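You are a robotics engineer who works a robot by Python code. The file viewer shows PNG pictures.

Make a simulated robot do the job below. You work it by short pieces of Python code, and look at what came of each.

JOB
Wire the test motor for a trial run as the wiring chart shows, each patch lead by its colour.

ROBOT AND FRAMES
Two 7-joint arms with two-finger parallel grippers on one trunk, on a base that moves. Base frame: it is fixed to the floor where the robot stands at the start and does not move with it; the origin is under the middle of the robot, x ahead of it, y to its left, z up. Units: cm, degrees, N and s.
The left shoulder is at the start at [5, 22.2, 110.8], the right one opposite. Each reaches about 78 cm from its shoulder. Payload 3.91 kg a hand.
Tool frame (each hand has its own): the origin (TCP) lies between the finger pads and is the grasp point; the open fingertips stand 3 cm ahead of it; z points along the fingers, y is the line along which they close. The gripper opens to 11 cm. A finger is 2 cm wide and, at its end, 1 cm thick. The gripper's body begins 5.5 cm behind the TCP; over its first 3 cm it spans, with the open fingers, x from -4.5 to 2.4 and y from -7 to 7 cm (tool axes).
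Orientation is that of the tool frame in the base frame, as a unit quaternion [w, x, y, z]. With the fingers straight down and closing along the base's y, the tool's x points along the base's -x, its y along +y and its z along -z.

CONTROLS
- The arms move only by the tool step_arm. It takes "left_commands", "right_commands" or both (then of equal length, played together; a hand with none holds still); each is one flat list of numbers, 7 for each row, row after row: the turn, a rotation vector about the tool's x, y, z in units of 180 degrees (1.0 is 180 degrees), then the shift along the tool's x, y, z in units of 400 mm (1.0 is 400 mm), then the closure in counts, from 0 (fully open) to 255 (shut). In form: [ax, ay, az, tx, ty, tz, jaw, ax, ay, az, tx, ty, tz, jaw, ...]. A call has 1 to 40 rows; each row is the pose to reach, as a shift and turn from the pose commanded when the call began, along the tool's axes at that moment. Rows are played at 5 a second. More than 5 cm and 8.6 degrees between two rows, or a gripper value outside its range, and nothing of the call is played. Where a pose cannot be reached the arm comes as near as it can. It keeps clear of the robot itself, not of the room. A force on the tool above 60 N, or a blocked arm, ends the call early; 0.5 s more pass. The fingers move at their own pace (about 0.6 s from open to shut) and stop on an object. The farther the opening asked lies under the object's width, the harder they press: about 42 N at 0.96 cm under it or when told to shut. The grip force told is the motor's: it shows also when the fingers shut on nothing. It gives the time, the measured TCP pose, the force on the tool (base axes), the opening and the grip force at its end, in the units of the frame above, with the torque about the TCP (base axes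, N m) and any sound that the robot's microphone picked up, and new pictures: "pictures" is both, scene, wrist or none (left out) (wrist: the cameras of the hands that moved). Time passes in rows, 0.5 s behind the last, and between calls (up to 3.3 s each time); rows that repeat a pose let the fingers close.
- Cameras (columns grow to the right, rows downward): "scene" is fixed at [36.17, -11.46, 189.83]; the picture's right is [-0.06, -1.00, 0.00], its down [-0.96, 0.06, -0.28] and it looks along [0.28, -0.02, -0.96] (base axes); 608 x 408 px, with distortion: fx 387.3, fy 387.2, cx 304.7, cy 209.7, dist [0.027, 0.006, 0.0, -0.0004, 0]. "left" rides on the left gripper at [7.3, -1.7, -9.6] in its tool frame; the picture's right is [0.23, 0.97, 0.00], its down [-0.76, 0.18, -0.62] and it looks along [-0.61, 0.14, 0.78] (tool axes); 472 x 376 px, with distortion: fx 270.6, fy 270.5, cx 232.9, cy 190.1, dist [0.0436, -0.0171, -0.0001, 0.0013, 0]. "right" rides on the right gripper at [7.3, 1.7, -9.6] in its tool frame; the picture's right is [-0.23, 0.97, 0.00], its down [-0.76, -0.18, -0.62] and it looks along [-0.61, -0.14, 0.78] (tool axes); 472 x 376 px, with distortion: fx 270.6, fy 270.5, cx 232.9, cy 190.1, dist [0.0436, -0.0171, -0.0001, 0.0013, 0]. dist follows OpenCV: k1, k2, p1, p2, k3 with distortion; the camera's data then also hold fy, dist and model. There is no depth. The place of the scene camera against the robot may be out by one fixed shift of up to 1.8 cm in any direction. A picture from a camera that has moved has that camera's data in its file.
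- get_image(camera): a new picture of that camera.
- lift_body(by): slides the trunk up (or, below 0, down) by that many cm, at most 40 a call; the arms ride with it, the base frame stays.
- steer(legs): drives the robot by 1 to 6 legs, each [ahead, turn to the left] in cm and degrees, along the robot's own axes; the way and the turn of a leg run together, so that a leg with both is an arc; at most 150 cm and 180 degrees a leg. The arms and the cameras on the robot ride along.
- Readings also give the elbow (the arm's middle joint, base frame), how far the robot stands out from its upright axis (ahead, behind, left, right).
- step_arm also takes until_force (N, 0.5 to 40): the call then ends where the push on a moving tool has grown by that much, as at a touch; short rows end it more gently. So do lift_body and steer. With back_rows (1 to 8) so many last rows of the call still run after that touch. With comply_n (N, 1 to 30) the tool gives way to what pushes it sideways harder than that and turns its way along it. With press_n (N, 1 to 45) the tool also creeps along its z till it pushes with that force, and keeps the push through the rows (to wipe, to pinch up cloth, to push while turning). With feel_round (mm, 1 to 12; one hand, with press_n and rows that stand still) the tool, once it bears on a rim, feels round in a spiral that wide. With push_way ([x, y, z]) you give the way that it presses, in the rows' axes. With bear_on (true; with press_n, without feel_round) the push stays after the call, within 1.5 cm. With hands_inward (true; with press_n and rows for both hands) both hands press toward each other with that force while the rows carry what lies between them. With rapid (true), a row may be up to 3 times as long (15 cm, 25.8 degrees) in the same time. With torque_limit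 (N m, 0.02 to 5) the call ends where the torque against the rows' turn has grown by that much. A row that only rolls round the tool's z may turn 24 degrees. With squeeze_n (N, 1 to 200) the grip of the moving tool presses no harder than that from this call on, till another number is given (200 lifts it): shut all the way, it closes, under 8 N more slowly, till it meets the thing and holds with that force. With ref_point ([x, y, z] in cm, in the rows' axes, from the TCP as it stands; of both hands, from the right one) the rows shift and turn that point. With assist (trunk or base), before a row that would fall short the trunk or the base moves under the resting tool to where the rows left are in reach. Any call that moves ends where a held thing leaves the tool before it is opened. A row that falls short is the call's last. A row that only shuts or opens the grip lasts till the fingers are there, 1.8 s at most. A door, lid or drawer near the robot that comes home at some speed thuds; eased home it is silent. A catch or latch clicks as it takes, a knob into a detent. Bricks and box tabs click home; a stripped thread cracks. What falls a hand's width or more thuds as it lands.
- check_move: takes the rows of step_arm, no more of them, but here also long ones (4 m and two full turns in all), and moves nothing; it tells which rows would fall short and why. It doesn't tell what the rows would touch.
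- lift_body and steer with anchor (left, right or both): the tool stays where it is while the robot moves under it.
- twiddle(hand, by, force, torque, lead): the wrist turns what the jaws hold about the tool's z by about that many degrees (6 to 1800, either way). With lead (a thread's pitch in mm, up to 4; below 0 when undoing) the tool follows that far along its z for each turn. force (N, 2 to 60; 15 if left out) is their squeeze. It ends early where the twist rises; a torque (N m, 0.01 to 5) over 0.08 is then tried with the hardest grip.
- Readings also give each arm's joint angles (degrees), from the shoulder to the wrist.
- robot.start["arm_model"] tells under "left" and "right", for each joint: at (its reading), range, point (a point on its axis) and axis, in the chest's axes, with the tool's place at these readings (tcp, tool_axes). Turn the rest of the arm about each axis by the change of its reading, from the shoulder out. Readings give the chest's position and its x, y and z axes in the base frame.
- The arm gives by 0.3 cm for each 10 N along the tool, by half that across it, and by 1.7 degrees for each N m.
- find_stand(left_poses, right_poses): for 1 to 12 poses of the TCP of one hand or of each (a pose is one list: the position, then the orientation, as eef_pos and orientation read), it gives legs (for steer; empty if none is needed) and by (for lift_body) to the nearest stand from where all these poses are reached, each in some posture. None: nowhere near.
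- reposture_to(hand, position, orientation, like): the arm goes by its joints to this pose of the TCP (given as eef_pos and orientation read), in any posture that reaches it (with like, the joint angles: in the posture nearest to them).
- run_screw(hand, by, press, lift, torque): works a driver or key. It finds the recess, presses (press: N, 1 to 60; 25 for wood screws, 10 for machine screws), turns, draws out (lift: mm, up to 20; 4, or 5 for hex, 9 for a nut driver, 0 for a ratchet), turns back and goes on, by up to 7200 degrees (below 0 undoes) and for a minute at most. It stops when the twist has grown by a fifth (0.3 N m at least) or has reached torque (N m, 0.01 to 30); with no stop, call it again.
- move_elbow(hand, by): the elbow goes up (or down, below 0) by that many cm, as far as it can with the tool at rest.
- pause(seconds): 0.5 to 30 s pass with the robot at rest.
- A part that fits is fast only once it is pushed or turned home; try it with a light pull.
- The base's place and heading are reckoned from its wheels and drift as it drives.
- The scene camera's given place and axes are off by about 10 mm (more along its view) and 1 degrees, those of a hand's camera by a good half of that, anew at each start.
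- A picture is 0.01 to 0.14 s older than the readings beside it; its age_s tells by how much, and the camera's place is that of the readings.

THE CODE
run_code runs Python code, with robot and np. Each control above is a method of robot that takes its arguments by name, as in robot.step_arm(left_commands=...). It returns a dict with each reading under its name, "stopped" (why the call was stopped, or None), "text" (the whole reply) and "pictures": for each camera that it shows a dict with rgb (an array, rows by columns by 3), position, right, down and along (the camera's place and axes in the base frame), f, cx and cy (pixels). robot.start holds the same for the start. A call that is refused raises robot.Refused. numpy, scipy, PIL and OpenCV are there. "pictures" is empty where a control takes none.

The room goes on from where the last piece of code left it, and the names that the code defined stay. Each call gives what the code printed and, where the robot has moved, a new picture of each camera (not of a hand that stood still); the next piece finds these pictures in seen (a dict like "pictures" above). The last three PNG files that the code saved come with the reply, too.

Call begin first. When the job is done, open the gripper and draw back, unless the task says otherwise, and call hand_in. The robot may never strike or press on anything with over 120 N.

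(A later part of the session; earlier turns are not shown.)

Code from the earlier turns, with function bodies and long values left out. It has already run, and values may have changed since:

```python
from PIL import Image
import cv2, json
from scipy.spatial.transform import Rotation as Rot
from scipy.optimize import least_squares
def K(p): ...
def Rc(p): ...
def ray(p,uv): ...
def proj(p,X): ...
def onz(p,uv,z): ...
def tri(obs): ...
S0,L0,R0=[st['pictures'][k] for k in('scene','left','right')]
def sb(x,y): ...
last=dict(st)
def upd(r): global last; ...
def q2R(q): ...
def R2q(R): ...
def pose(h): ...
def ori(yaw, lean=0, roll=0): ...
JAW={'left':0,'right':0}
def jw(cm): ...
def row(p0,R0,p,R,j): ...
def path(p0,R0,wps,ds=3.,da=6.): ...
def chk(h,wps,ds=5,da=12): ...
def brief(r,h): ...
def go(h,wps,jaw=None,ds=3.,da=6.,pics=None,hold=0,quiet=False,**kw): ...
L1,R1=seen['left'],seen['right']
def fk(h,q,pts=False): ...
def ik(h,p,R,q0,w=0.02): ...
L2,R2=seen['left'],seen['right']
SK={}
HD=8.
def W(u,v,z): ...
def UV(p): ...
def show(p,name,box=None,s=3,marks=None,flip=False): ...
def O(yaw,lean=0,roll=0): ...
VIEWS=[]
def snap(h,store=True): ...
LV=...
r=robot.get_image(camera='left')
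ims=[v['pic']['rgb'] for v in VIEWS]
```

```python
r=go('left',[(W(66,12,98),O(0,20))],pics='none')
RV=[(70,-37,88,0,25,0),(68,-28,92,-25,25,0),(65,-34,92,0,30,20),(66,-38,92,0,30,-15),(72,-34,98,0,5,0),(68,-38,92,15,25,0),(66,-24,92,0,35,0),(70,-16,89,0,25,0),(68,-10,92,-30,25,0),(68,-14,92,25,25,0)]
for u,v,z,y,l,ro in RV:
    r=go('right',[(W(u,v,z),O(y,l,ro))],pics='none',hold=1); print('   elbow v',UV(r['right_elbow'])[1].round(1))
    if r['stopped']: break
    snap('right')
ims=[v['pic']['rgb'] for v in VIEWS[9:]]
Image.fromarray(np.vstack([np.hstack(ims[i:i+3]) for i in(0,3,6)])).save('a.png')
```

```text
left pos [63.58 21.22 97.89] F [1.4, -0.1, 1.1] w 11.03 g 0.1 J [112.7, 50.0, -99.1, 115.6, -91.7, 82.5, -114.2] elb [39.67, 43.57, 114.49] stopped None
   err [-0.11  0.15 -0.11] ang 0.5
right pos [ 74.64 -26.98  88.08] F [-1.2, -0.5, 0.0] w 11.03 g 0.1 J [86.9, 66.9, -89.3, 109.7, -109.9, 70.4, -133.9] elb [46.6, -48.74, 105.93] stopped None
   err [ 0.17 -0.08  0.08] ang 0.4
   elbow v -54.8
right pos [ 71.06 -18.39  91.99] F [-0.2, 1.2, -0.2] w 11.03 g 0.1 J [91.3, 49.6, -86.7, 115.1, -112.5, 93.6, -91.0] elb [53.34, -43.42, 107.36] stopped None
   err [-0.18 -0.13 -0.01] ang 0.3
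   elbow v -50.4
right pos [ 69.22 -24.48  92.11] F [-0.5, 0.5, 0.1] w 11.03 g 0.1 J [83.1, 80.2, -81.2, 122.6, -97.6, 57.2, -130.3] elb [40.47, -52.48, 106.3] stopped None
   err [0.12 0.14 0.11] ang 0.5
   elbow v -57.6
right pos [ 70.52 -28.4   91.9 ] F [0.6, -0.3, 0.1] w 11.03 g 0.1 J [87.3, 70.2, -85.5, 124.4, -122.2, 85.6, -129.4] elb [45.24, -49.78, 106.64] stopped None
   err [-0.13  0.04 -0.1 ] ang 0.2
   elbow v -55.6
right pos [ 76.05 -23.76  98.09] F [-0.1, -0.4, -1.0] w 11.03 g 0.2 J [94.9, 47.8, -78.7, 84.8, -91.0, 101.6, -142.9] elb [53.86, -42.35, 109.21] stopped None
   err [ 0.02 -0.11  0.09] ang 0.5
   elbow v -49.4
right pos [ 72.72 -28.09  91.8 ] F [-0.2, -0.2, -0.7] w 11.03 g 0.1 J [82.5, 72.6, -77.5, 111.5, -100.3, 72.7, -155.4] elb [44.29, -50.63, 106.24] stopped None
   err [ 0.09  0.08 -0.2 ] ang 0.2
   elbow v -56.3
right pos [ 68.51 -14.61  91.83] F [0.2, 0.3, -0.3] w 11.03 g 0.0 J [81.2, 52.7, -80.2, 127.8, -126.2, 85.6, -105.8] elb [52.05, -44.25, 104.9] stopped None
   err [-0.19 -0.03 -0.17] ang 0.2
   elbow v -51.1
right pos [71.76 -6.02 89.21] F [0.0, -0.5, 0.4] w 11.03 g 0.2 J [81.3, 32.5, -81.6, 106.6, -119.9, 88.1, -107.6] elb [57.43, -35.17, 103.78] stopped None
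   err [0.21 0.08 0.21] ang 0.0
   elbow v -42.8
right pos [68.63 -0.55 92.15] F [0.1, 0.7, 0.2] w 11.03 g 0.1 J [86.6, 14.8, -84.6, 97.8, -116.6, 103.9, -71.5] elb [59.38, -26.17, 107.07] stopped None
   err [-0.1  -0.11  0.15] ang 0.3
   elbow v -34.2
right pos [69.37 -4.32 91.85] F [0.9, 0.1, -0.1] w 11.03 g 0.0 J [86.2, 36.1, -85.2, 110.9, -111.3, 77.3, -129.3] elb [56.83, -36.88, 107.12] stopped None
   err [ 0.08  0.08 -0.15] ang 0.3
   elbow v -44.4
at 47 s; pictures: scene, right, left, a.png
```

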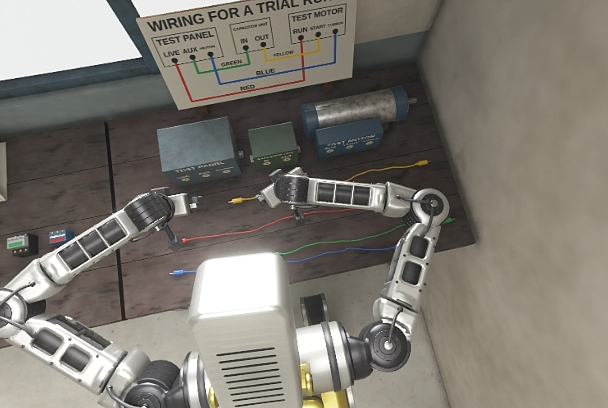

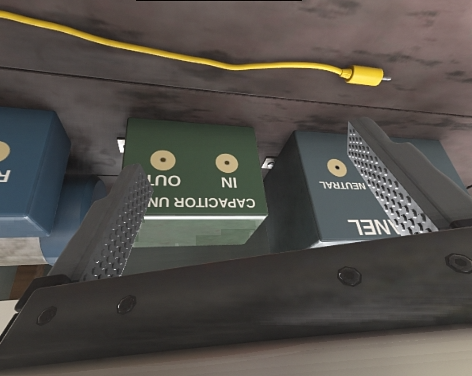

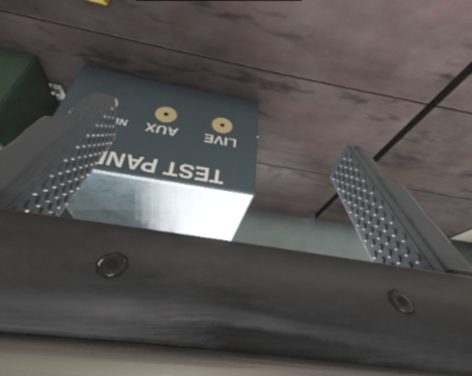

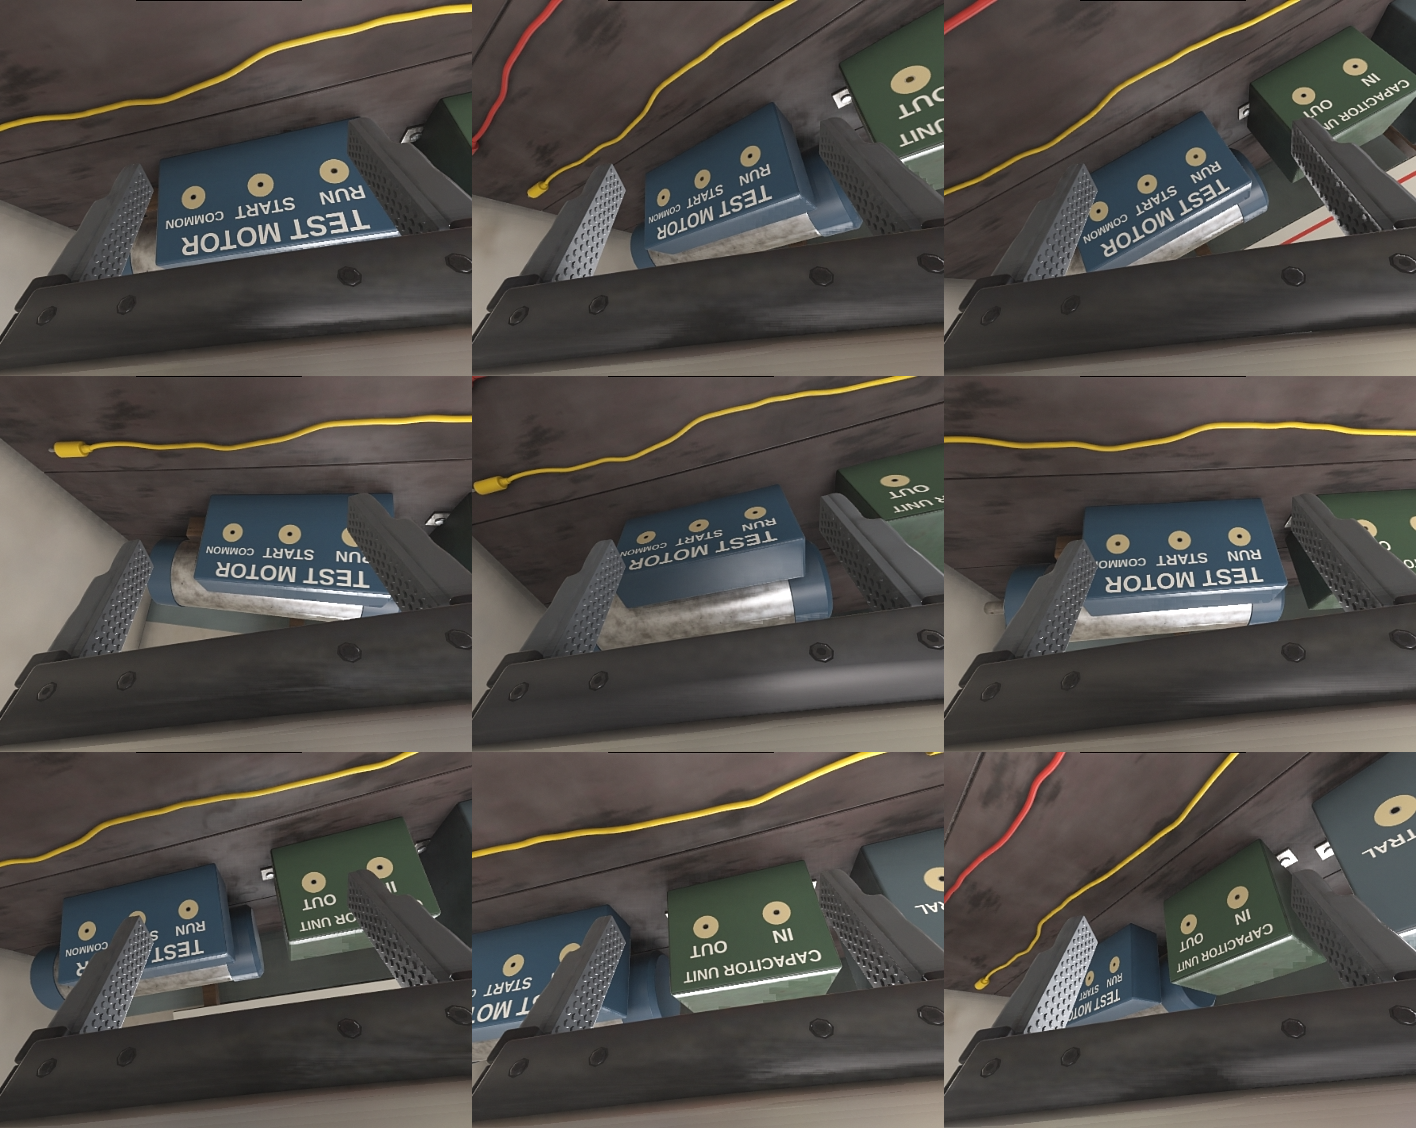

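```python
from scipy import ndimage as ndi
MN={}
for h in('left','right'):
    vs=[v for v in VIEWS if v['h']==h]
    ts=np.array([v['R'].T@(v['pic']['position']-v['p']) for v in vs])
    Rs=Rot.from_matrix([v['R'].T@Rc(v['pic']) for v in vs])
    print(h,ts.mean(0),ts.std(0),np.degrees((Rs*Rs.mean().inv()).magnitude()))
    MN[h]=(np.median(ts,0),Rs.mean().as_matrix())
def toolof(h,pic):
    t,Rm=MN[h]; R=Rc(pic)@Rm.T; return np.array(pic['position'])-R@t,R
def discs(pic):
    im=pic['rgb'].astype(float); sm=cv2.GaussianBlur(im,(0,0),.7)
    r,g,b=sm[...,0],sm[...,1],sm[...,2]
    m=(r>115)&(r-b>28)&(g/r>.78)&(g/r<.97)&(b/r>.5)&(b/r<.8)
    lab,n=ndi.label(m); out=[]
    for i,sl in enumerate(ndi.find_objects(lab)):
        c=(lab==i+1)
        if c.sum()<40: continue
        f=ndi.binary_fill_holes(c); hole=f&~c
        if hole.sum()<1: continue
        cs,_=cv2.findContours(f.astype(np.uint8),cv2.RETR_EXTERNAL,cv2.CHAIN_APPROX_NONE)
        if len(cs[0])<10: continue
        (ex,ey),(a,b2),ang=cv2.fitEllipse(cs[0])
        ys,xs=np.nonzero(f)
        if xs.min()<1 or ys.min()<1 or xs.max()>470: continue
        hd=ndi.binary_dilation(hole,iterations=1)&f
        gr=im.mean(2); base=np.median(gr[c]); w=np.clip(base*.85-gr,0,None)*hd
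        if w.sum()<=0: continue
        yy,xx=np.indices(w.shape); hx,hy=(w*xx).sum()/w.sum(),(w*yy).sum()/w.sum()
        out.append(dict(c=np.array([xs.mean(),ys.mean()]),hole=np.array([hx,hy]),a=a,b=b2,off=np.hypot(hx-xs.mean(),hy-ys.mean())))
    return out
names=list(SK); SK0={k:W(81,v,82) for k,v in zip(names,[11.6,5.4,-.8,-13.4,-19.6,-32.2,-38.4,-44.6])}
OBS=[]
for i,v in enumerate(VIEWS):
    P=proj(v['pic'],[SK0[k] for k in names]); s=''
    for d in discs(v['pic']):
        e=np.linalg.norm(P-d['hole'],axis=1); j=e.argmin()
        s+=' %s(%.0f,%.0f e%.0f off%.1f)'%(names[j],*d['hole'],e[j],d['off'])
        if d['off']<1.3: OBS.append((i,j,d['hole'],d))
    print(i,v['h'],s)
```

```text
left [ 7.24 -1.64 -9.58] [0.07 0.06 0.08] [0.17 0.09 0.1  0.07 0.1  0.12 0.12 0.09 0.1 ]
right [ 7.17  1.68 -9.54] [0.08 0.1  0.08] [0.07 0.06 0.1  0.09 0.06 0.07 0.15 0.09 0.21 0.16]
0 left  IN(36,89 e10 off0.5) NEU(165,114 e12 off0.5) AUX(224,125 e15 off0.4) LIVE(280,135 e19 off0.3)
1 left  NEU(141,158 e11 off0.7) AUX(222,172 e17 off0.4) LIVE(296,184 e25 off0.6)
2 left  LIVE(250,147 e15 off0.4) AUX(189,152 e13 off0.5) NEU(135,156 e12 off0.5)
3 left  LIVE(261,142 e19 off0.3) AUX(206,149 e16 off0.3) NEU(145,156 e12 off0.3)
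4 left  OUT(60,66 e6 off0.5) NEU(215,147 e8 off0.3) AUX(266,173 e12 off0.3) LIVE(318,200 e18 off0.3)
5 left  IN(46,94 e19 off0.8) NEU(182,120 e23 off0.6) AUX(244,131 e25 off0.5) LIVE(302,141 e29 off0.4)
6 left  IN(51,66 e19 off1.0) NEU(201,147 e21 off0.7) AUX(248,173 e23 off0.4) LIVE(286,193 e24 off0.5)
7 left  OUT(123,119 e8 off1.7) IN(185,125 e12 off0.3) NEU(311,137 e23 off0.2) AUX(377,143 e31 off0.2) LIVE(446,149 e40 off0.5)
8 left  OUT(149,140 e17 off0.7) IN(224,153 e23 off0.7) LIVE(428,188 e24 off0.6)
9 right  RUN(334,170 e28 off0.3) START(260,184 e24 off0.5) COM(193,197 e21 off0.4)
10 right  OUT(437,79 e37 off0.9) RUN(278,155 e11 off0.4) START(229,178 e9 off0.5) COM(191,197 e7 off0.4)
11 right  IN(411,66 e31 off0.5) OUT(359,95 e29 off0.3) RUN(251,156 e18 off0.2) START(203,183 e17 off0.2) COM(154,211 e16 off0.3)
12 right  COM(232,156 e19 off0.2) START(289,158 e21 off0.2)
13 right  OUT(422,104 e34 off0.7) RUN(283,136 e18 off0.5) START(226,149 e16 off0.5) COM(174,161 e15 off0.3)
14 right  RUN(295,160 e24 off0.4) START(235,163 e24 off0.4) COM(173,167 e24 off0.3)
15 right  IN(379,115 e29 off0.6) OUT(313,129 e25 off0.3) RUN(188,157 e12 off0.3) COM(86,178 e11 off0.2)
16 right  IN(304,160 e25 off0.5) OUT(233,174 e20 off0.3) START(41,212 e6 off0.5)
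17 right  IN(293,145 e9 off0.6) OUT(244,172 e6 off0.6) RUN(170,212 e3 off0.4) START(145,226 e3 off0.2)
18 right  OUT(163,159 e26 off0.4) IN(226,162 e26 off0.5) AUX(337,167 e22 off0.4)
at 47 s; pictures: none, as the robot has not moved
```

```python
OBS=[(i,(1 if (i,j)==(8,0) else 2 if (i,j)==(18,1) else j),uv,d) for i,j,uv,d in OBS]
CAL={'left':np.zeros(6),'right':np.zeros(6)}
def cpic(h,pic,cal=None,tool=None):
    cal=CAL[h] if cal is None else cal
    p,R=toolof(h,pic) if tool is None else tool
    t,Rm=MN[h]; Rw=R@Rot.from_rotvec(np.radians(cal[3:])).as_matrix()@Rm
    q=dict(pic); q.update(position=p+R@(t+cal[:3]),right=Rw[:,0],down=Rw[:,1],along=Rw[:,2]); return q
def ba(sp=0.06,sa=0.08):
    nv=len(VIEWS)
    T0=[]
    for v in VIEWS:
        p,R=toolof(v['h'],v['pic']); T0.append((p,R))
    def f(x):
        cal={'left':x[:6],'right':x[6:12]}; X=x[12:36].reshape(8,3); dv=x[36:].reshape(nv,6)
        res=[]
        for i,v in enumerate(VIEWS):
            ob=[o for o in OBS if o[0]==i]
            if not ob: continue
            p,R=T0[i]; q=cpic(v['h'],v['pic'],cal[v['h']],(p+dv[i,:3],Rot.from_rotvec(np.radians(dv[i,3:])).as_matrix()@R))
            res+=list((proj(q,X[[o[1] for o in ob]])-np.array([o[2] for o in ob])).ravel()/0.3)
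        return np.r_[res,(dv[:,:3]/sp).ravel(),(dv[:,3:]/sa).ravel(),x[:3]/.5,x[3:6]/.7,x[6:9]/.5,x[9:12]/.7]
    x0=np.r_[np.zeros(12),np.array([SK0[k] for k in names]).ravel(),np.zeros(nv*6)]
    s=least_squares(f,x0); n=len(OBS)*2
    sd=np.sqrt(np.diag(np.linalg.inv(s.jac.T@s.jac)))
    print('rms px',np.sqrt(np.mean(s.fun[:n]**2))*.3,'dv rms',s.x[36:].reshape(nv,6).std(0))
    print('L',s.x[:6],sd[:6]);print('R',s.x[6:12],sd[6:12])
    for j,k in enumerate(names): print(k,UV(s.x[12+3*j:15+3*j]),sd[12+3*j:15+3*j])
    return s
s=ba()
CAL={'left':s.x[:6],'right':s.x[6:12]}; SK={k:s.x[12+3*j:15+3*j] for j,k in enumerate(names)}
print(s.x[36:].reshape(-1,6))
```

```text
rms px 0.07790384968321806 dv rms [0.04 0.04 0.04 0.02 0.02 0.02]
L [-1.1   0.34  0.44 -0.15  0.39  0.69] [0.1  0.1  0.1  0.15 0.19 0.14]
R [ 0.38 -0.28 -0.18 -0.13  0.68 -0.35] [0.1  0.1  0.09 0.15 0.18 0.13]
LIVE [78.26 12.44 82.98] [0.08 0.08 0.09]
AUX [78.39  6.44 82.98] [0.07 0.07 0.09]
NEU [78.51  0.43 82.99] [0.06 0.07 0.09]
IN [ 78.76 -11.57  83.  ] [0.07 0.07 0.08]
OUT [ 78.91 -17.55  82.99] [0.06 0.07 0.08]
RUN [ 79.24 -30.49  82.96] [0.07 0.07 0.09]
START [ 79.38 -36.47  82.96] [0.08 0.07 0.09]
COM [ 79.51 -42.44  82.97] [0.1  0.08 0.1 ]
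[[-0.07  0.01 -0.09 -0.01  0.06  0.02]
 [ 0.09  0.06  0.02  0.01 -0.02  0.01]
 [-0.02 -0.02  0.02 -0.02 -0.01 -0.01]
 [ 0.   -0.02  0.02  0.   -0.01 -0.01]
 [-0.03 -0.   -0.06  0.    0.04  0.01]
 [ 0.01  0.    0.03  0.   -0.01 -0.  ]
 [-0.01 -0.01  0.02  0.03 -0.   -0.01]
 [ 0.01 -0.07 -0.05 -0.02  0.02 -0.05]
 [ 0.04  0.04  0.07  0.02 -0.02  0.02]
 [-0.01 -0.04  0.05  0.   -0.01 -0.01]
 [-0.09 -0.05 -0.01 -0.    0.03 -0.04]
 [ 0.02  0.03 -0.04 -0.03  0.01  0.02]
 [-0.   -0.02  0.01 -0.   -0.   -0.01]
 [ 0.01  0.03 -0.02 -0.01 -0.    0.04]
 [ 0.02 -0.03  0.01 -0.   -0.01 -0.01]
 [ 0.03  0.06 -0.03  0.03  0.    0.04]
 [-0.02  0.04 -0.01  0.03  0.01  0.  ]
 [ 0.04 -0.01  0.09 -0.01 -0.04 -0.01]
 [-0.02 -0.   -0.03 -0.01  0.01  0.01]]
at 47 s; pictures: none, as the robot has not moved
```

```python
P=np.array(list(SK.values())); HD=float(np.degrees(np.arctan(-np.polyfit(P[:,1],P[:,0],1)[0]))); print(HD)
for k in SK: print(k,UV(SK[k]))
UF=np.mean([UV(p)[0] for p in P])
for v in VIEWS: v['c']=cpic(v['h'],v['pic'])
def onu(p,uv,u):
    o,d=ray(p,uv); o2,d2=UV(o),UV(d); return o2+d2*(u-o2[0])/d2[0]
c=VIEWS[0]['c']
print('panel',[onu(c,uv,UF) for uv in[(138,75),(313,107),(104,180),(317,210)]])
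c=VIEWS[8]['c']; print('cap',[onu(c,uv,UF) for uv in[(120,91),(266,114),(83,198),(262,223)]])
c=VIEWS[9]['c']; print('mot',[onu(c,uv,UF) for uv in[(160,157),(156,264)]])
A=[show(VIEWS[3]['pic'],None,(60,25,160,85),7),show(VIEWS[7]['pic'],None,(285,0,385,60),7),show(VIEWS[4]['pic'],None,(190,20,290,80),7),show(VIEWS[8]['pic'],None,(365,30,465,90),7)]
Image.fromarray(np.vstack([np.hstack(A[:2]),np.hstack(A[2:])])).save('a.png')
```

```text
9.314678085756691
LIVE [78.53 10.64 82.98]
AUX [78.52  4.64 82.98]
NEU [78.5  -1.37 82.99]
IN [ 78.47 -13.38  83.  ]
OUT [ 78.48 -19.36  82.99]
RUN [ 78.52 -32.3   82.96]
START [ 78.52 -38.28  82.96]
COM [ 78.51 -44.25  82.97]
panel [array([78.51, -5.09, 78.71]), array([78.51, 14.44, 78.31]), array([78.51, -4.89, 91.42]), array([78.51, 14.23, 91.17])]
cap [array([ 78.51, -22.8 ,  78.43]), array([ 78.51, -10.06,  77.78]), array([ 78.51, -22.5 ,  88.48]), array([ 78.51, -10.01,  88.4 ])]
mot [array([ 78.51, -47.45,  77.97]), array([ 78.51, -47.41,  88.3 ])]
at 47 s; pictures: a.png
```

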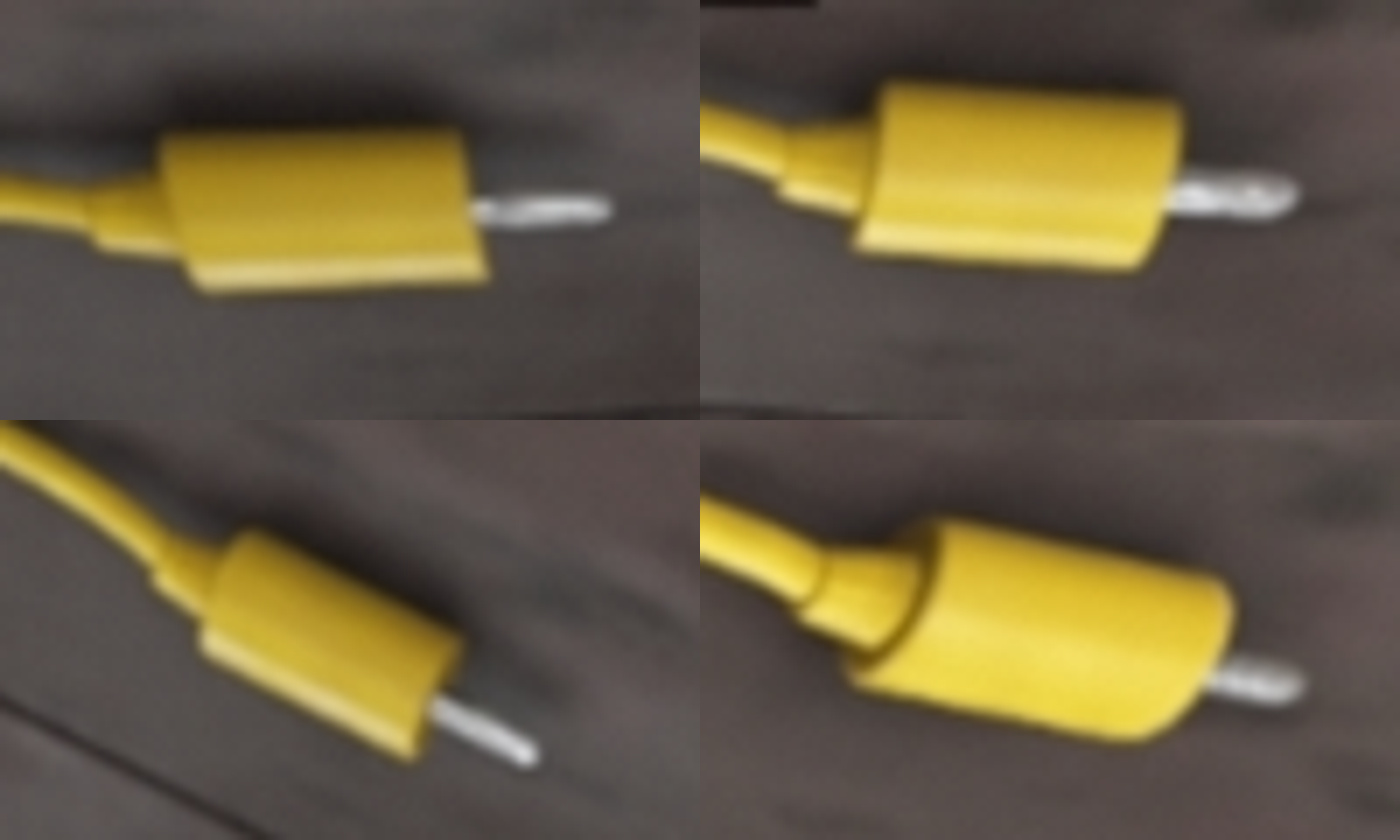

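```python
tip,e=tri([(VIEWS[3]['c'],(146.6,54.5)),(VIEWS[7]['c'],(369.9,27.4)),(VIEWS[4]['c'],(266.2,68.1)),(VIEWS[8]['c'],(450.9,67.5))]); print(UV(tip),e)
def score(rgb,col):
    a=rgb.astype(float); r,g,b=a[...,0],a[...,1],a[...,2]
    return {'y':np.minimum(r,g*1.15)-b*1.05,'r':r-np.maximum(g,b)*1.15,'g':g-np.maximum(r,b*.9),'b':b-np.maximum(r,g*.9)}[col]
def dirv(yaw,pit): 
    y,p=np.radians(yaw+HD),np.radians(pit); return np.array([np.cos(y)*np.cos(p),np.sin(y)*np.cos(p),np.sin(p)])
def rings(C,a,rad,L,n=48):
    e1=np.cross(a,[0.01,0.02,1]);e1/=np.linalg.norm(e1);e2=np.cross(a,e1); t=np.linspace(0,2*np.pi,n,endpoint=False)
    c=rad*(np.outer(np.cos(t),e1)+np.outer(np.sin(t),e2)); return np.vstack([C+a*L/2+c,C-a*L/2+c])
def hull(pic,C,a,rad,L):
    P=proj(pic,rings(C,a,rad,L)); idx=cv2.convexHull(P.astype(np.float32),returnPoints=False)[:,0]; return P[idx]
def sdist(H,Q):
    A=H;B=np.roll(H,-1,0);d=B-A; ln=np.linalg.norm(d,axis=1); ok=ln>1e-6; A,d,ln=A[ok],d[ok],ln[ok]
    n=np.c_[d[:,1],-d[:,0]]/ln[:,None]; 
    if ((H.mean(0)-A)*n).sum(1).mean()>0: n=-n
    return ((Q[:,None,:]-A[None])*n[None]).sum(2).max(1)
def edges(pic,col,C,a,rad,L,rng=4,excl=None):
    H=hull(pic,C,a,rad,L); S=score(pic['rgb'],col); A=H;B=np.roll(H,-1,0);d=B-A;ln=np.linalg.norm(d,axis=1);cum=np.r_[0,np.cumsum(ln)]
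    out=[];cen=H.mean(0); ts=np.arange(-rng-2,rng+2.01,.25)
    for s_ in np.arange(0,cum[-1],2.):
        k=np.searchsorted(cum,s_,'right')-1; p=A[k]+d[k]*(s_-cum[k])/ln[k]; n=np.array([d[k,1],-d[k,0]])/ln[k]
        if n@(p-cen)<0:n=-n
        Q=p+np.outer(ts,n)
        if Q.min()<1 or Q[:,0].max()>470 or Q[:,1].max()>374: continue
        v=ndi.map_coordinates(S,[Q[:,1],Q[:,0]],order=1)
        if v[-4:].mean()>18 or v[:4].mean()<28: continue
        g=-np.gradient(ndi.gaussian_filter1d(v,2)); j=g[4:-4].argmax()+4
        hi=v[max(0,j-8)]; lo=v[min(len(v)-1,j+8)]; th=(hi+lo)/2
        jj=[i for i in range(max(0,j-6),min(len(v)-1,j+6)) if v[i]>=th>v[i+1]]
        if not jj: continue
        i=jj[0]; q=Q[i]+(Q[i+1]-Q[i])*(v[i]-th)/(v[i]-v[i+1])
        if excl is not None and excl(q): continue
        out.append(q)
    return np.array(out).reshape(-1,2)
RAD,LEN,PIN=0.85,3.0,1.4
def fitplug(pics,col,C,yaw,pit=0,free=False,zfix=None,pitsd=None,rngs=(8,5,3,3),excl=None,verbose=True):
    x=np.r_[C,yaw,pit,RAD,LEN]; pit0=pit
    for rg in rngs:
        E=[edges(p,col,x[:3],dirv(x[3],x[4]),x[5],x[6],rg,excl) for p in pics]
        def f(y):
            res=[sdist(hull(p,y[:3],dirv(y[3],y[4]),y[5],y[6]),e)/.5 for p,e in zip(pics,E) if len(e)]
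            k=1 if free else 1000
            pr=[(y[5]-RAD)*k,(y[6]-LEN)*k,0 if zfix is None else (y[2]-zfix)/.01,0 if pitsd is None else (y[4]-pit0)/pitsd]
            return np.r_[np.concatenate(res),pr]
        s=least_squares(f,x,loss='soft_l1',x_scale=[.1,.1,.1,3,3,.1,.1],diff_step=None); x=s.x
    if verbose: print('plug',col,UV(x[:3]),'yaw %.1f pit %.1f r %.2f L %.2f'%tuple(x[3:]),'n',[len(e) for e in E],'rms %.2f'%(np.sqrt(np.mean(s.fun[:-4]**2))*.5))
    return x,E
def drawplug(pic,x,E=None,s=5,half=55,extra=None):
    a=dirv(x[3],x[4]); c=proj(pic,x[:3])[0]; x0,y0=int(c[0]-half),int(c[1]-half)
    I=show(pic,None,(x0,y0,x0+2*half,y0+2*half),s,proj(pic,[x[:3]+a*(x[6]/2+PIN)]+(extra or []))).copy()
    H=(hull(pic,x[:3],a,x[5],x[6])-[x0-.5,y0-.5])*s-.5
    cv2.polylines(I,[np.round(H).astype(np.int32)],True,(255,255,255),1)
    if E is not None:
        for q in E: cv2.circle(I,tuple(np.round((q-[x0-.5,y0-.5])*s-.5).astype(int).tolist()),1,(0,0,0),-1)
    return I[::-1,::-1]
pcs=[VIEWS[i]['c'] for i in(2,3,4,6,7,8,18)]
x,E=fitplug(pcs,'y',tip-dirv(90,0)*2.9,90,free=True)
print('pin',(tip-x[:3])@dirv(x[3],x[4])-x[6]/2, np.cross(tip-x[:3],dirv(x[3],x[4])))
A=[drawplug(p,x,e,4,45) for p,e in zip(pcs,E)]; A.append(A[0]*0)
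Image.fromarray(np.vstack([np.hstack(A[:4]),np.hstack(A[4:])])).save('a.png')
```

```text
[70.51  0.33 78.8 ] [0.02652880182044588, 0.08124359684853301, 0.11804911914442952, 0.14990461531835986]
plug y [70.5  -2.42 78.8 ] yaw 85.4 pit -6.3 r 0.69 L 2.70 n [50, 56, 47, 52, 58, 61, 45] rms 1.03
pin 1.3782291245621592 [-0.29 -0.05 -0.22]
at 47 s; pictures: a.png
```

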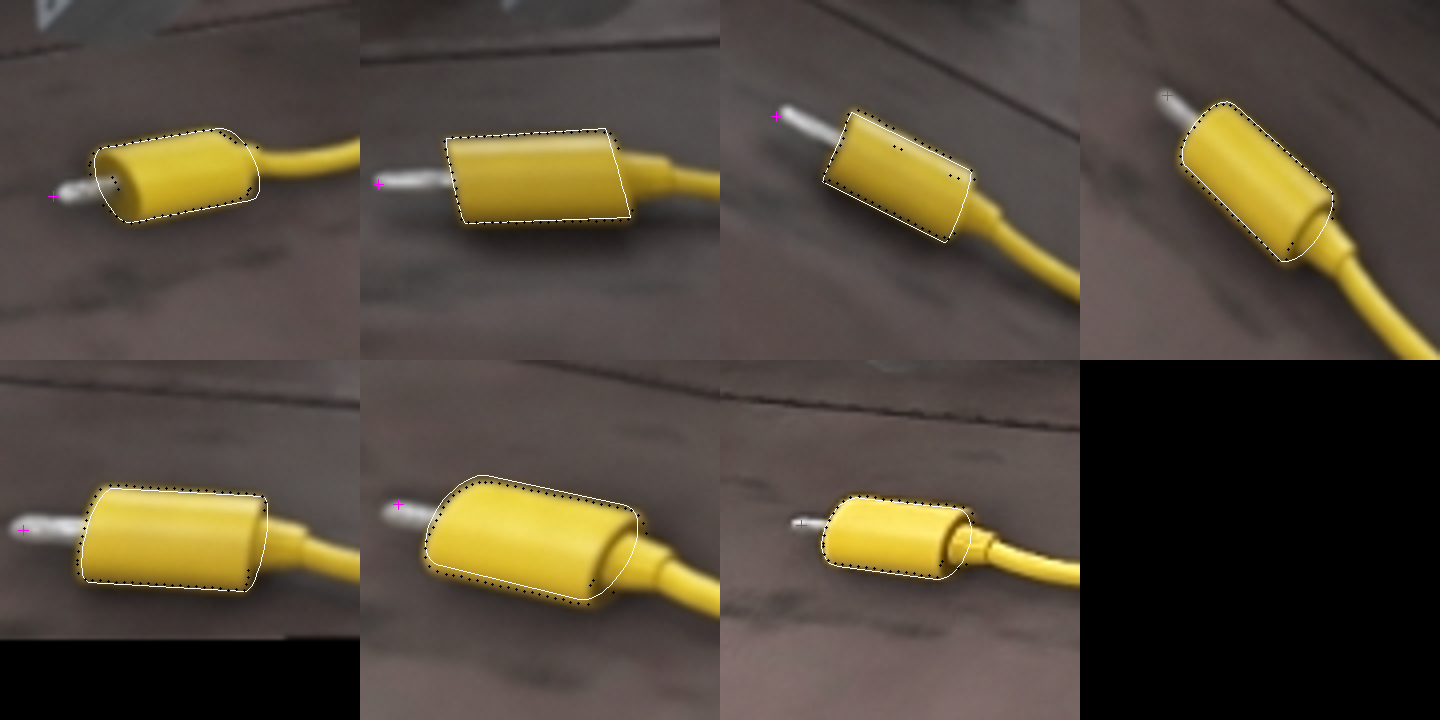

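```python
RAD,LEN,PIN=0.7,2.7,1.4; ZT=78.05; ZP=78.76
x,E=fitplug(pcs,'y',x[:3],86,zfix=ZP,pitsd=.05)
PL={'yL':x}
def grasp_pose(x,lean,gap=0.08,back=0.2):
    R=O(x[3],lean); a=dirv(x[3],0); A=x[:3]-back*a
    th=np.radians(lean); z=ZT+gap+3*np.cos(th)+np.sin(th)
    s=(z-A[2])/np.cos(th); return A-s*R[:,2],R
def csnap(h):
    r=robot.get_image(camera=h); p=r['pictures'][h]; q=cpic(h,p); q['tool']=toolof(h,p); return q
r=go('right',[(W(64,-36,96),O(0,20))],pics='none'); print(r['stands out'])
pg,Rg=grasp_pose(PL['yL'],12)
print(UV(pg))
print(chk('left',[(pg+[0,0,14],Rg),(pg,Rg)]))
r=go('left',[(pg+[0,0,14],Rg)],jaw=jw(4.2),pics='none',hold=1)
a=csnap('left')
r=go('left',[(pg+[0,0,8],Rg)],ds=1.5,until_force=5,pics='none',hold=1)
b=csnap('left')
x,E=fitplug([a,b],'y',PL['yL'][:3],PL['yL'][3],zfix=ZP,pitsd=.05)
Image.fromarray(np.hstack([drawplug(p,x,e) for p,e in zip([a,b],E)])).save('a.png')
```

```text
plug y [70.53 -2.42 78.76] yaw 89.7 pit -0.0 r 0.70 L 2.70 n [49, 58, 47, 52, 58, 63, 46] rms 1.03
right pos [ 69.04 -25.08  96.03] F [-0.1, -0.1, 0.0] w 11.03 g 0.1 J [89.1, 68.2, -78.8, 118.7, -100.1, 86.1, -131.0] elb [46.04, -49.55, 109.3] stopped None
   err [0.06 0.09 0.03] ang 0.4
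[47.0, 29.3, 50.2, 55.6]
[70.53 -3.15 81.27]
every row is in reach
left pos [70.25  8.27 95.26] F [1.0, -1.0, -0.8] w 4.23 g 0.2 J [102.6, 9.2, -100.1, 71.6, -80.9, 97.2, -28.3] elb [51.91, 26.11, 115.09] stopped None
   err [ 0.14 -0.03 -0.01] ang 0.4
left pos [70.06  8.39 89.23] F [-0.5, -0.2, -0.2] w 4.23 g 0.0 J [97.0, 9.3, -103.3, 73.1, -85.2, 91.5, -26.4] elb [52.22, 26.37, 112.27] stopped None
   err [-0.05  0.09 -0.04] ang 0.2
plug y [70.4  -2.49 78.76] yaw 89.8 pit -0.0 r 0.70 L 2.70 n [52, 61] rms 0.99
at 56 s; pictures: scene, right, left, a.png
```

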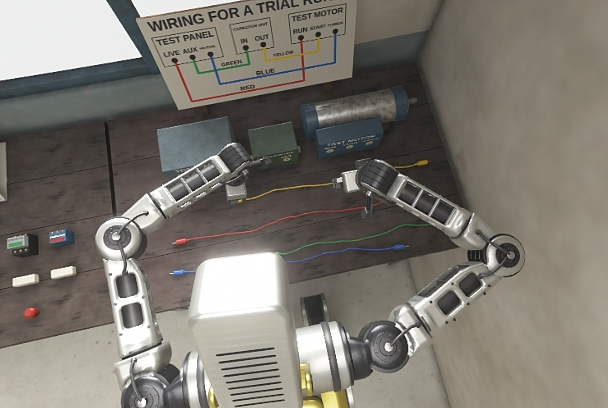

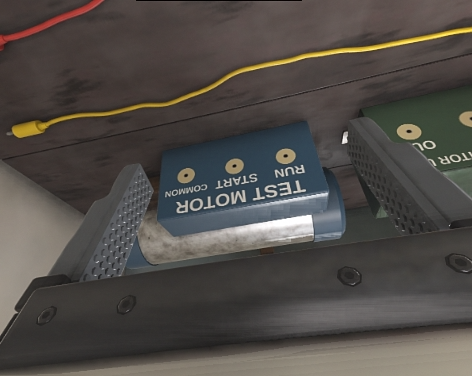

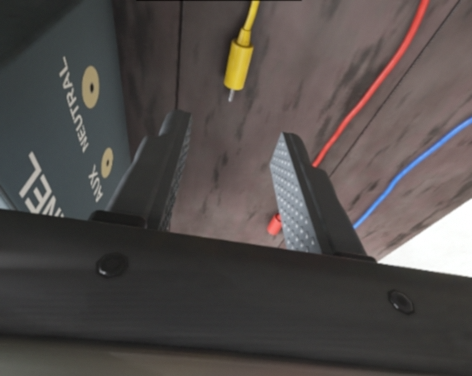

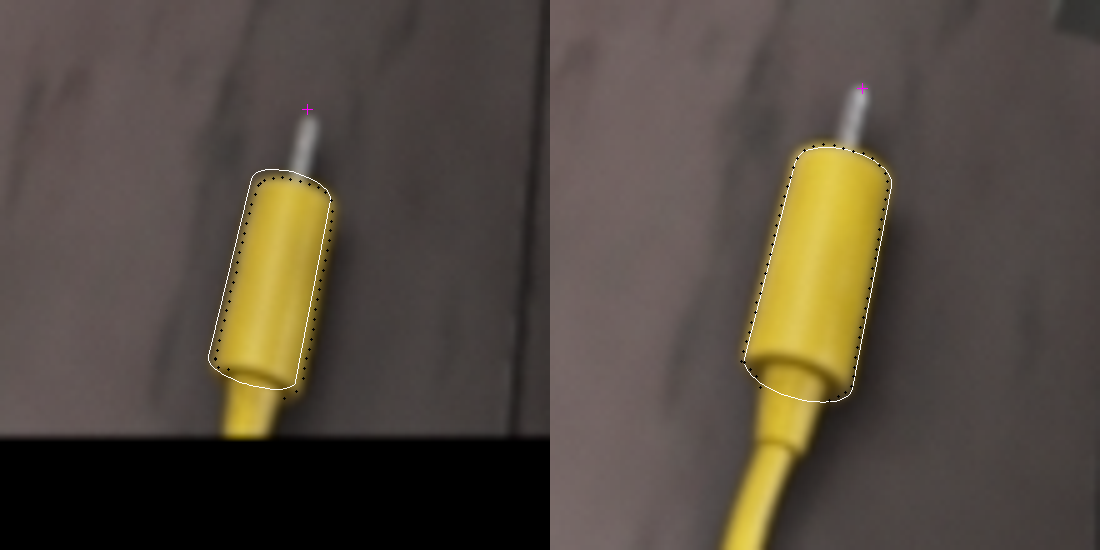

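```python
x[:3]=(x[:3]+PL['yL'][:3])/2; PL['yL']=x
pg,Rg=grasp_pose(x,12)
r=go('left',[(pg+[0,0,1.0],Rg)],ds=1.0,until_force=4,pics='none',hold=1)
if not r['stopped']:
    r=go('left',[(pg+[0,0,-.5],Rg)],ds=.1,until_force=3,pics='none')
    print(r['text'])
print(UV(pose('left')[0]),UV(pg))
```

```text
left pos [70.02  8.15 82.43] F [-0.1, -0.5, -0.7] w 4.23 g 0.1 J [90.2, 7.8, -106.7, 70.7, -89.7, 85.4, -25.9] elb [52.77, 25.39, 108.64] stopped None
   err [-0.03 -0.11  0.16] ang 0.4
left pos [70.17  8.39 81.16] F [0.1, 0.1, 0.5] w 4.23 g 0.3 J [88.9, 8.0, -107.1, 70.6, -90.7, 83.7, -25.8] elb [52.91, 25.55, 107.79] stopped stopped in row 16 (left hand): the force on the tool changed by as much as was asked; the commanded pose now lies on the row's line, as far along as the tool got
   err [0.12 0.13 0.39] ang 0.6
time: 62.6
left_eef_pos: [70.17, 8.39, 81.16]
left_orientation: [-0.068, 0.756, -0.647, -0.075]
left_contact_force: [0.1, 0.1, 0.5]
left_moment: [0.02, 0.06, 0.0]
left_gripper_width: 4.23
left_grasp_force: 0.3
left_joint angles: [88.9, 8.0, -107.1, 70.6, -90.7, 83.7, -25.8]
left_elbow: [52.91, 25.55, 107.79]
right_eef_pos: [69.08, -25.11, 95.99]
right_orientation: [0.172, -0.078, 0.982, 0.014]
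right_contact_force: [-0.5, -0.1, 0.1]
right_moment: [0.03, 0.0, -0.01]
right_gripper_width: 11.03
right_grasp_force: 0.0
right_joint angles: [89.0, 68.2, -78.9, 118.6, -100.3, 86.0, -131.1]
right_elbow: [46.04, -49.55, 109.3]
left joints allow a turn about the tool's z of: [140.0, -190.0]
trunk travel left (down, up): [-33.2, 15.1]
robot x, y, heading: [21.62, -3.19, 7.9]
stands out: [55.1, 29.3, 31.4, 55.6]
chest position: [21.6, -3.33, 109.03]
chest axes: [[0.9905, 0.1377, 0.0001], [-0.1377, 0.9905, 0.0], [-0.0001, 0.0, 1.0]]
stopped in row 16 (left hand): the force on the tool changed by as much as was asked; the commanded pose now lies on the row's line, as far along as the tool got
[70.6  -3.08 81.16] [70.46 -3.19 81.27]
at 63 s; pictures: scene, left
```

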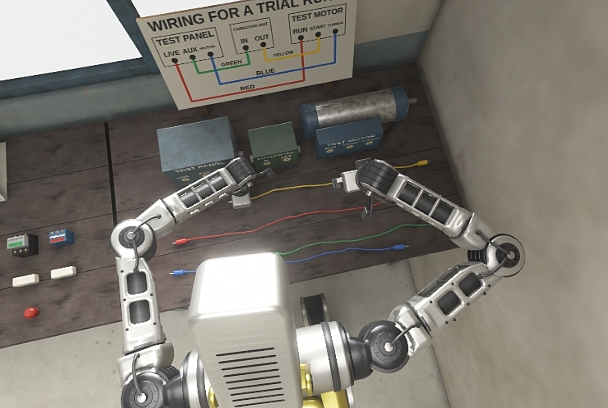

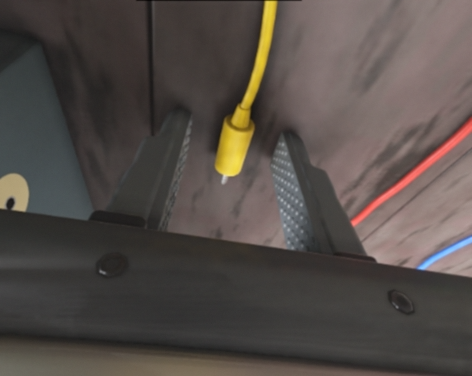

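```python
def rel(h,dps,jaws=None,pics='none',quiet=False,**kw):
    p0,R0=pose(h); dps=np.atleast_2d(np.array(dps,float))
    if jaws is None: jaws=[JAW[h]]*len(dps)
    rows=[float(x) for d,j in zip(dps,jaws) for x in [0,0,0,*(R0.T@d/40),j]]; JAW[h]=jaws[-1]
    r=upd(robot.step_arm(**{h+'_commands':rows},pictures=pics,**kw))
    if not quiet: print(h,'uv',UV(np.array(r[h+'_eef_pos'])),'Fuv',UV(np.array(r[h+'_contact_force'])),'M',r[h+'_moment'],'w',r[h+'_gripper_width'],'g',r[h+'_grasp_force'],r['stopped'])
    return r
def intool(q,x):
    p,R=q['tool']; return R.T@(x[:3]-p),R.T@dirv(x[3],x[4])
a=csnap('left'); x,E=fitplug([a],'y',PL['yL'][:3],PL['yL'][3],zfix=ZP,pitsd=.05); print(intool(a,x))
r=rel('left',[[0,0,.03]]*5,[jw(3),jw(2),jw(1.5),255,255])
b=csnap('left'); x2,E2=fitplug([b],'y',x[:3],x[3],zfix=ZP,pitsd=.05); print(intool(b,x2))
Image.fromarray(np.hstack([drawplug(a,x,E[0],6),drawplug(b,x2,E2[0],6)])).save('a.png')
```

```text
plug y [70.35 -2.46 78.75] yaw 90.0 pit -0.0 r 0.70 L 2.70 n [74] rms 0.64
(array([-0.11,  0.14,  2.47]), array([-0.98,  0.01,  0.2 ]))
left uv [70.6  -3.07 81.16] Fuv [ 0.36  0.35 -0.5 ] M [0.02, -0.03, -0.02] w 1.21 g 42.2 None
plug y [70.29 -2.47 78.75] yaw 92.6 pit -0.0 r 0.67 L 2.70 n [73] rms 1.59
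(array([-0.09,  0.2 ,  2.46]), array([-0.98,  0.05,  0.2 ]))
at 64 s; pictures: scene, left, a.png
```

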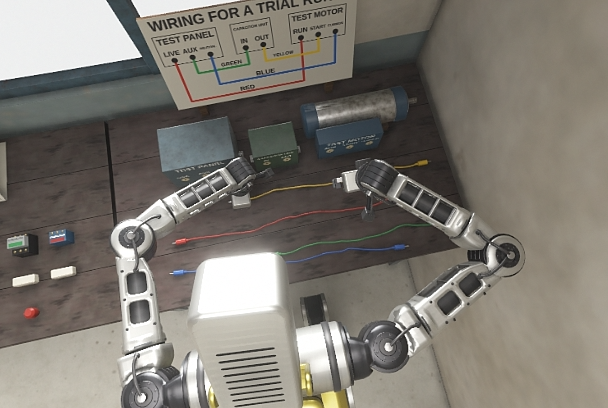

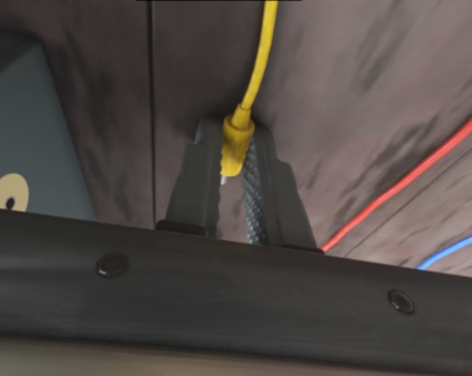

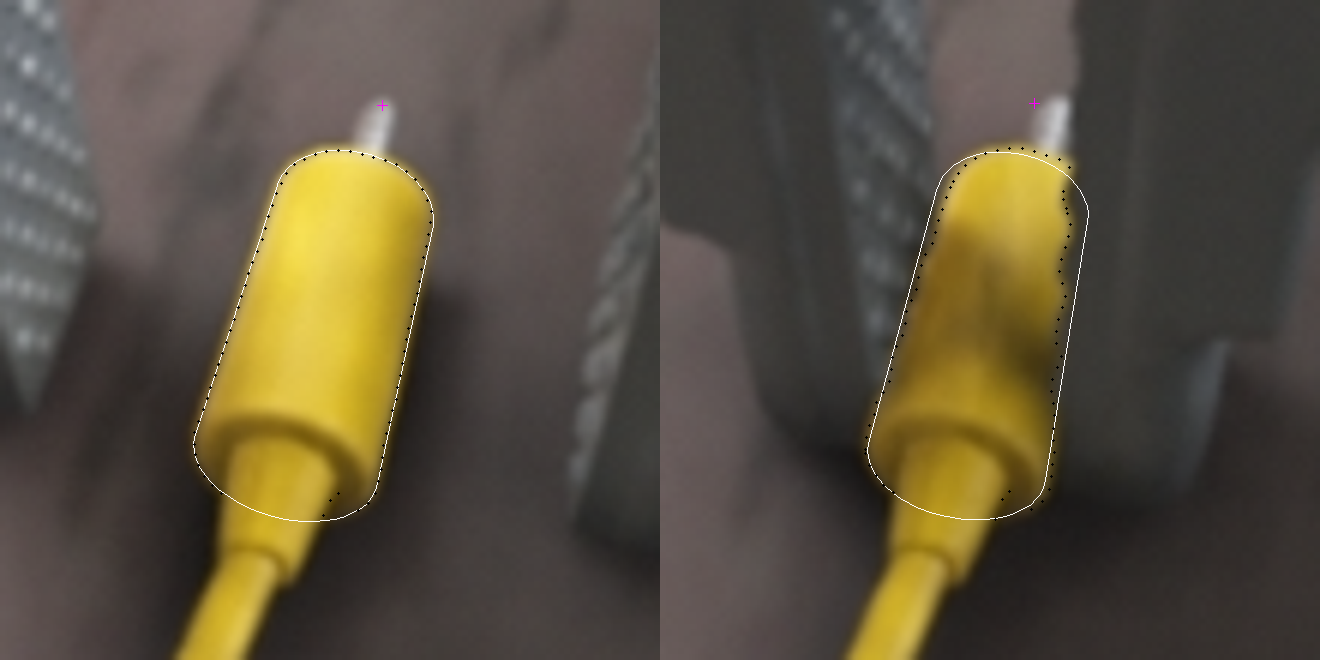

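```python
HELD={'left':dict(c=np.array([-.11,.08,2.47]),a=np.array([-np.cos(np.radians(11.7)),0,np.sin(np.radians(11.7))]),lean=11.7,col='y')}
def plug_to_tool(h,Cuv,yaw):
    H=HELD[h]; R=O(yaw,H['lean']); return W(*Cuv)-R@H['c'],R
def front(k,gap):
    s=UV(SK[k]); return np.array([UF-LEN/2-PIN-gap,s[1],s[2]])
def heldx(h,tool=None):
    p,R=pose(h) if tool is None else tool; H=HELD[h]; a=UV(R@H['a'])
    return np.r_[p+R@H['c'],np.degrees(np.arctan2(a[1],a[0])),np.degrees(np.arcsin(a[2])),RAD,LEN]
r=go('left',[plug_to_tool('left',(69.5,-2.6,85),90)],ds=1.5,pics='none',until_force=8)
a=csnap('left')
r=go('left',[plug_to_tool('left',(67,-9,85),45),plug_to_tool('left',(69,-17,84.5),5),plug_to_tool('left',front('OUT',2),0)],ds=1.5,da=4,pics='none',hold=1)
b=csnap('left')
Image.fromarray(np.hstack([drawplug(a,heldx('left',a['tool']),None,5,60),drawplug(b,heldx('left',b['tool']),None,5,60,[SK['OUT']])])).save('a.png')
```

```text
left pos [69.06  7.93 87.61] F [0.1, 0.2, -0.9] w 1.21 g 41.8 J [95.2, 10.0, -103.5, 75.8, -86.5, 89.9, -23.7] elb [52.68, 26.54, 111.26] stopped None
   err [-0.12 -0.17  0.21] ang 0.1
left pos [75.27 -7.1  85.18] F [0.0, 0.8, -0.2] w 1.21 g 42.1 J [88.8, -15.1, -101.6, 46.5, -93.9, 75.7, -115.1] elb [52.85, 13.23, 108.09] stopped None
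   err [-0.06  0.24 -0.21] ang 0.3
at 73 s; pictures: scene, left, a.png
```

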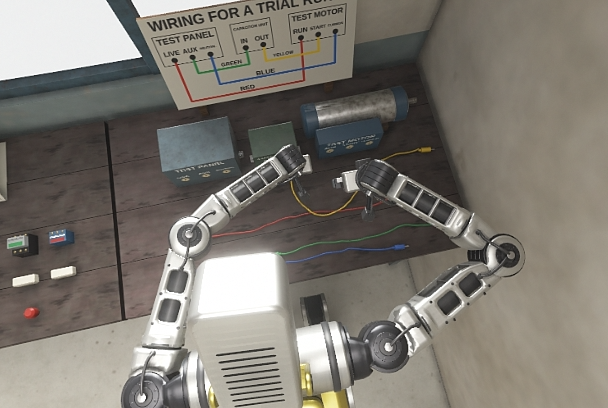

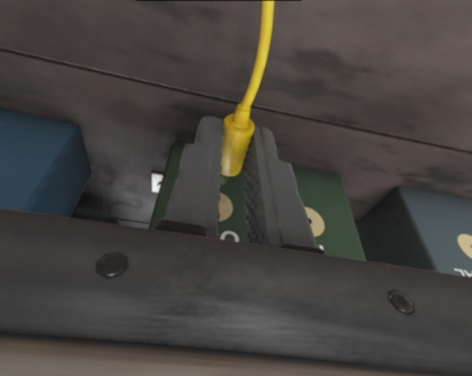

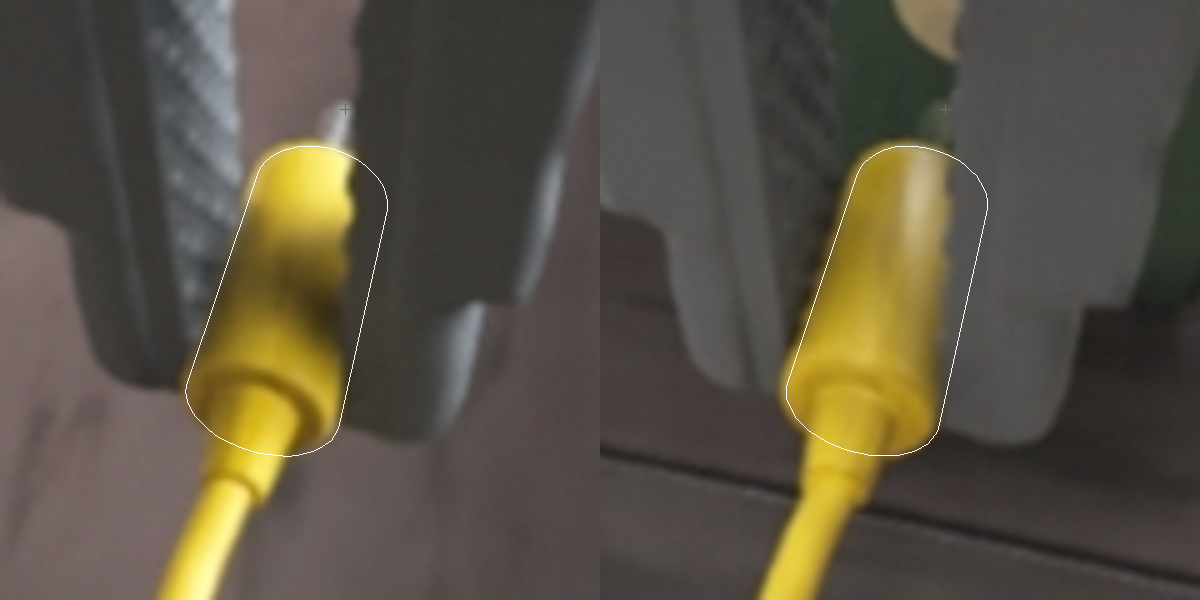

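```python
print(chk('right',[(W(65,-35,88),O(18,30))]))
r=go('right',[(W(65,-35,88),O(18,30))],jaw=255,pics='none',hold=2,ds=2)
r=go('left',[plug_to_tool('left',front('OUT',.8),0)],ds=.5,pics='none',hold=1)
a=csnap('left'); b=csnap('right'); xh=heldx('left',a['tool']); print(UV(xh[:3]),xh[3:5],front('OUT',.8))
Image.fromarray(np.hstack([drawplug(a,xh,None,6,55,[SK['OUT']]),drawplug(b,xh,None,11,30,[SK['OUT']])])).save('a.png')
```

```text
every row is in reach
right pos [ 69.69 -24.16  88.  ] F [-0.1, 0.3, 0.0] w 0.0 g 32.7 J [76.0, 74.1, -83.7, 121.5, -112.5, 59.7, -147.4] elb [43.3, -51.01, 106.58] stopped None
   err [-0.12 -0.14  0.  ] ang 0.2
left pos [76.71 -7.18 85.37] F [-0.8, -0.2, -0.3] w 1.21 g 41.5 J [88.0, -18.4, -101.0, 38.1, -93.0, 76.3, -120.4] elb [52.55, 12.1, 107.48] stopped None
   err [ 0.2  -0.03 -0.02] ang 0.4
[ 75.03 -19.56  83.01] [ 0.18 -0.28] [ 74.96 -19.36  82.99]
at 76 s; pictures: scene, right, left, a.png
```

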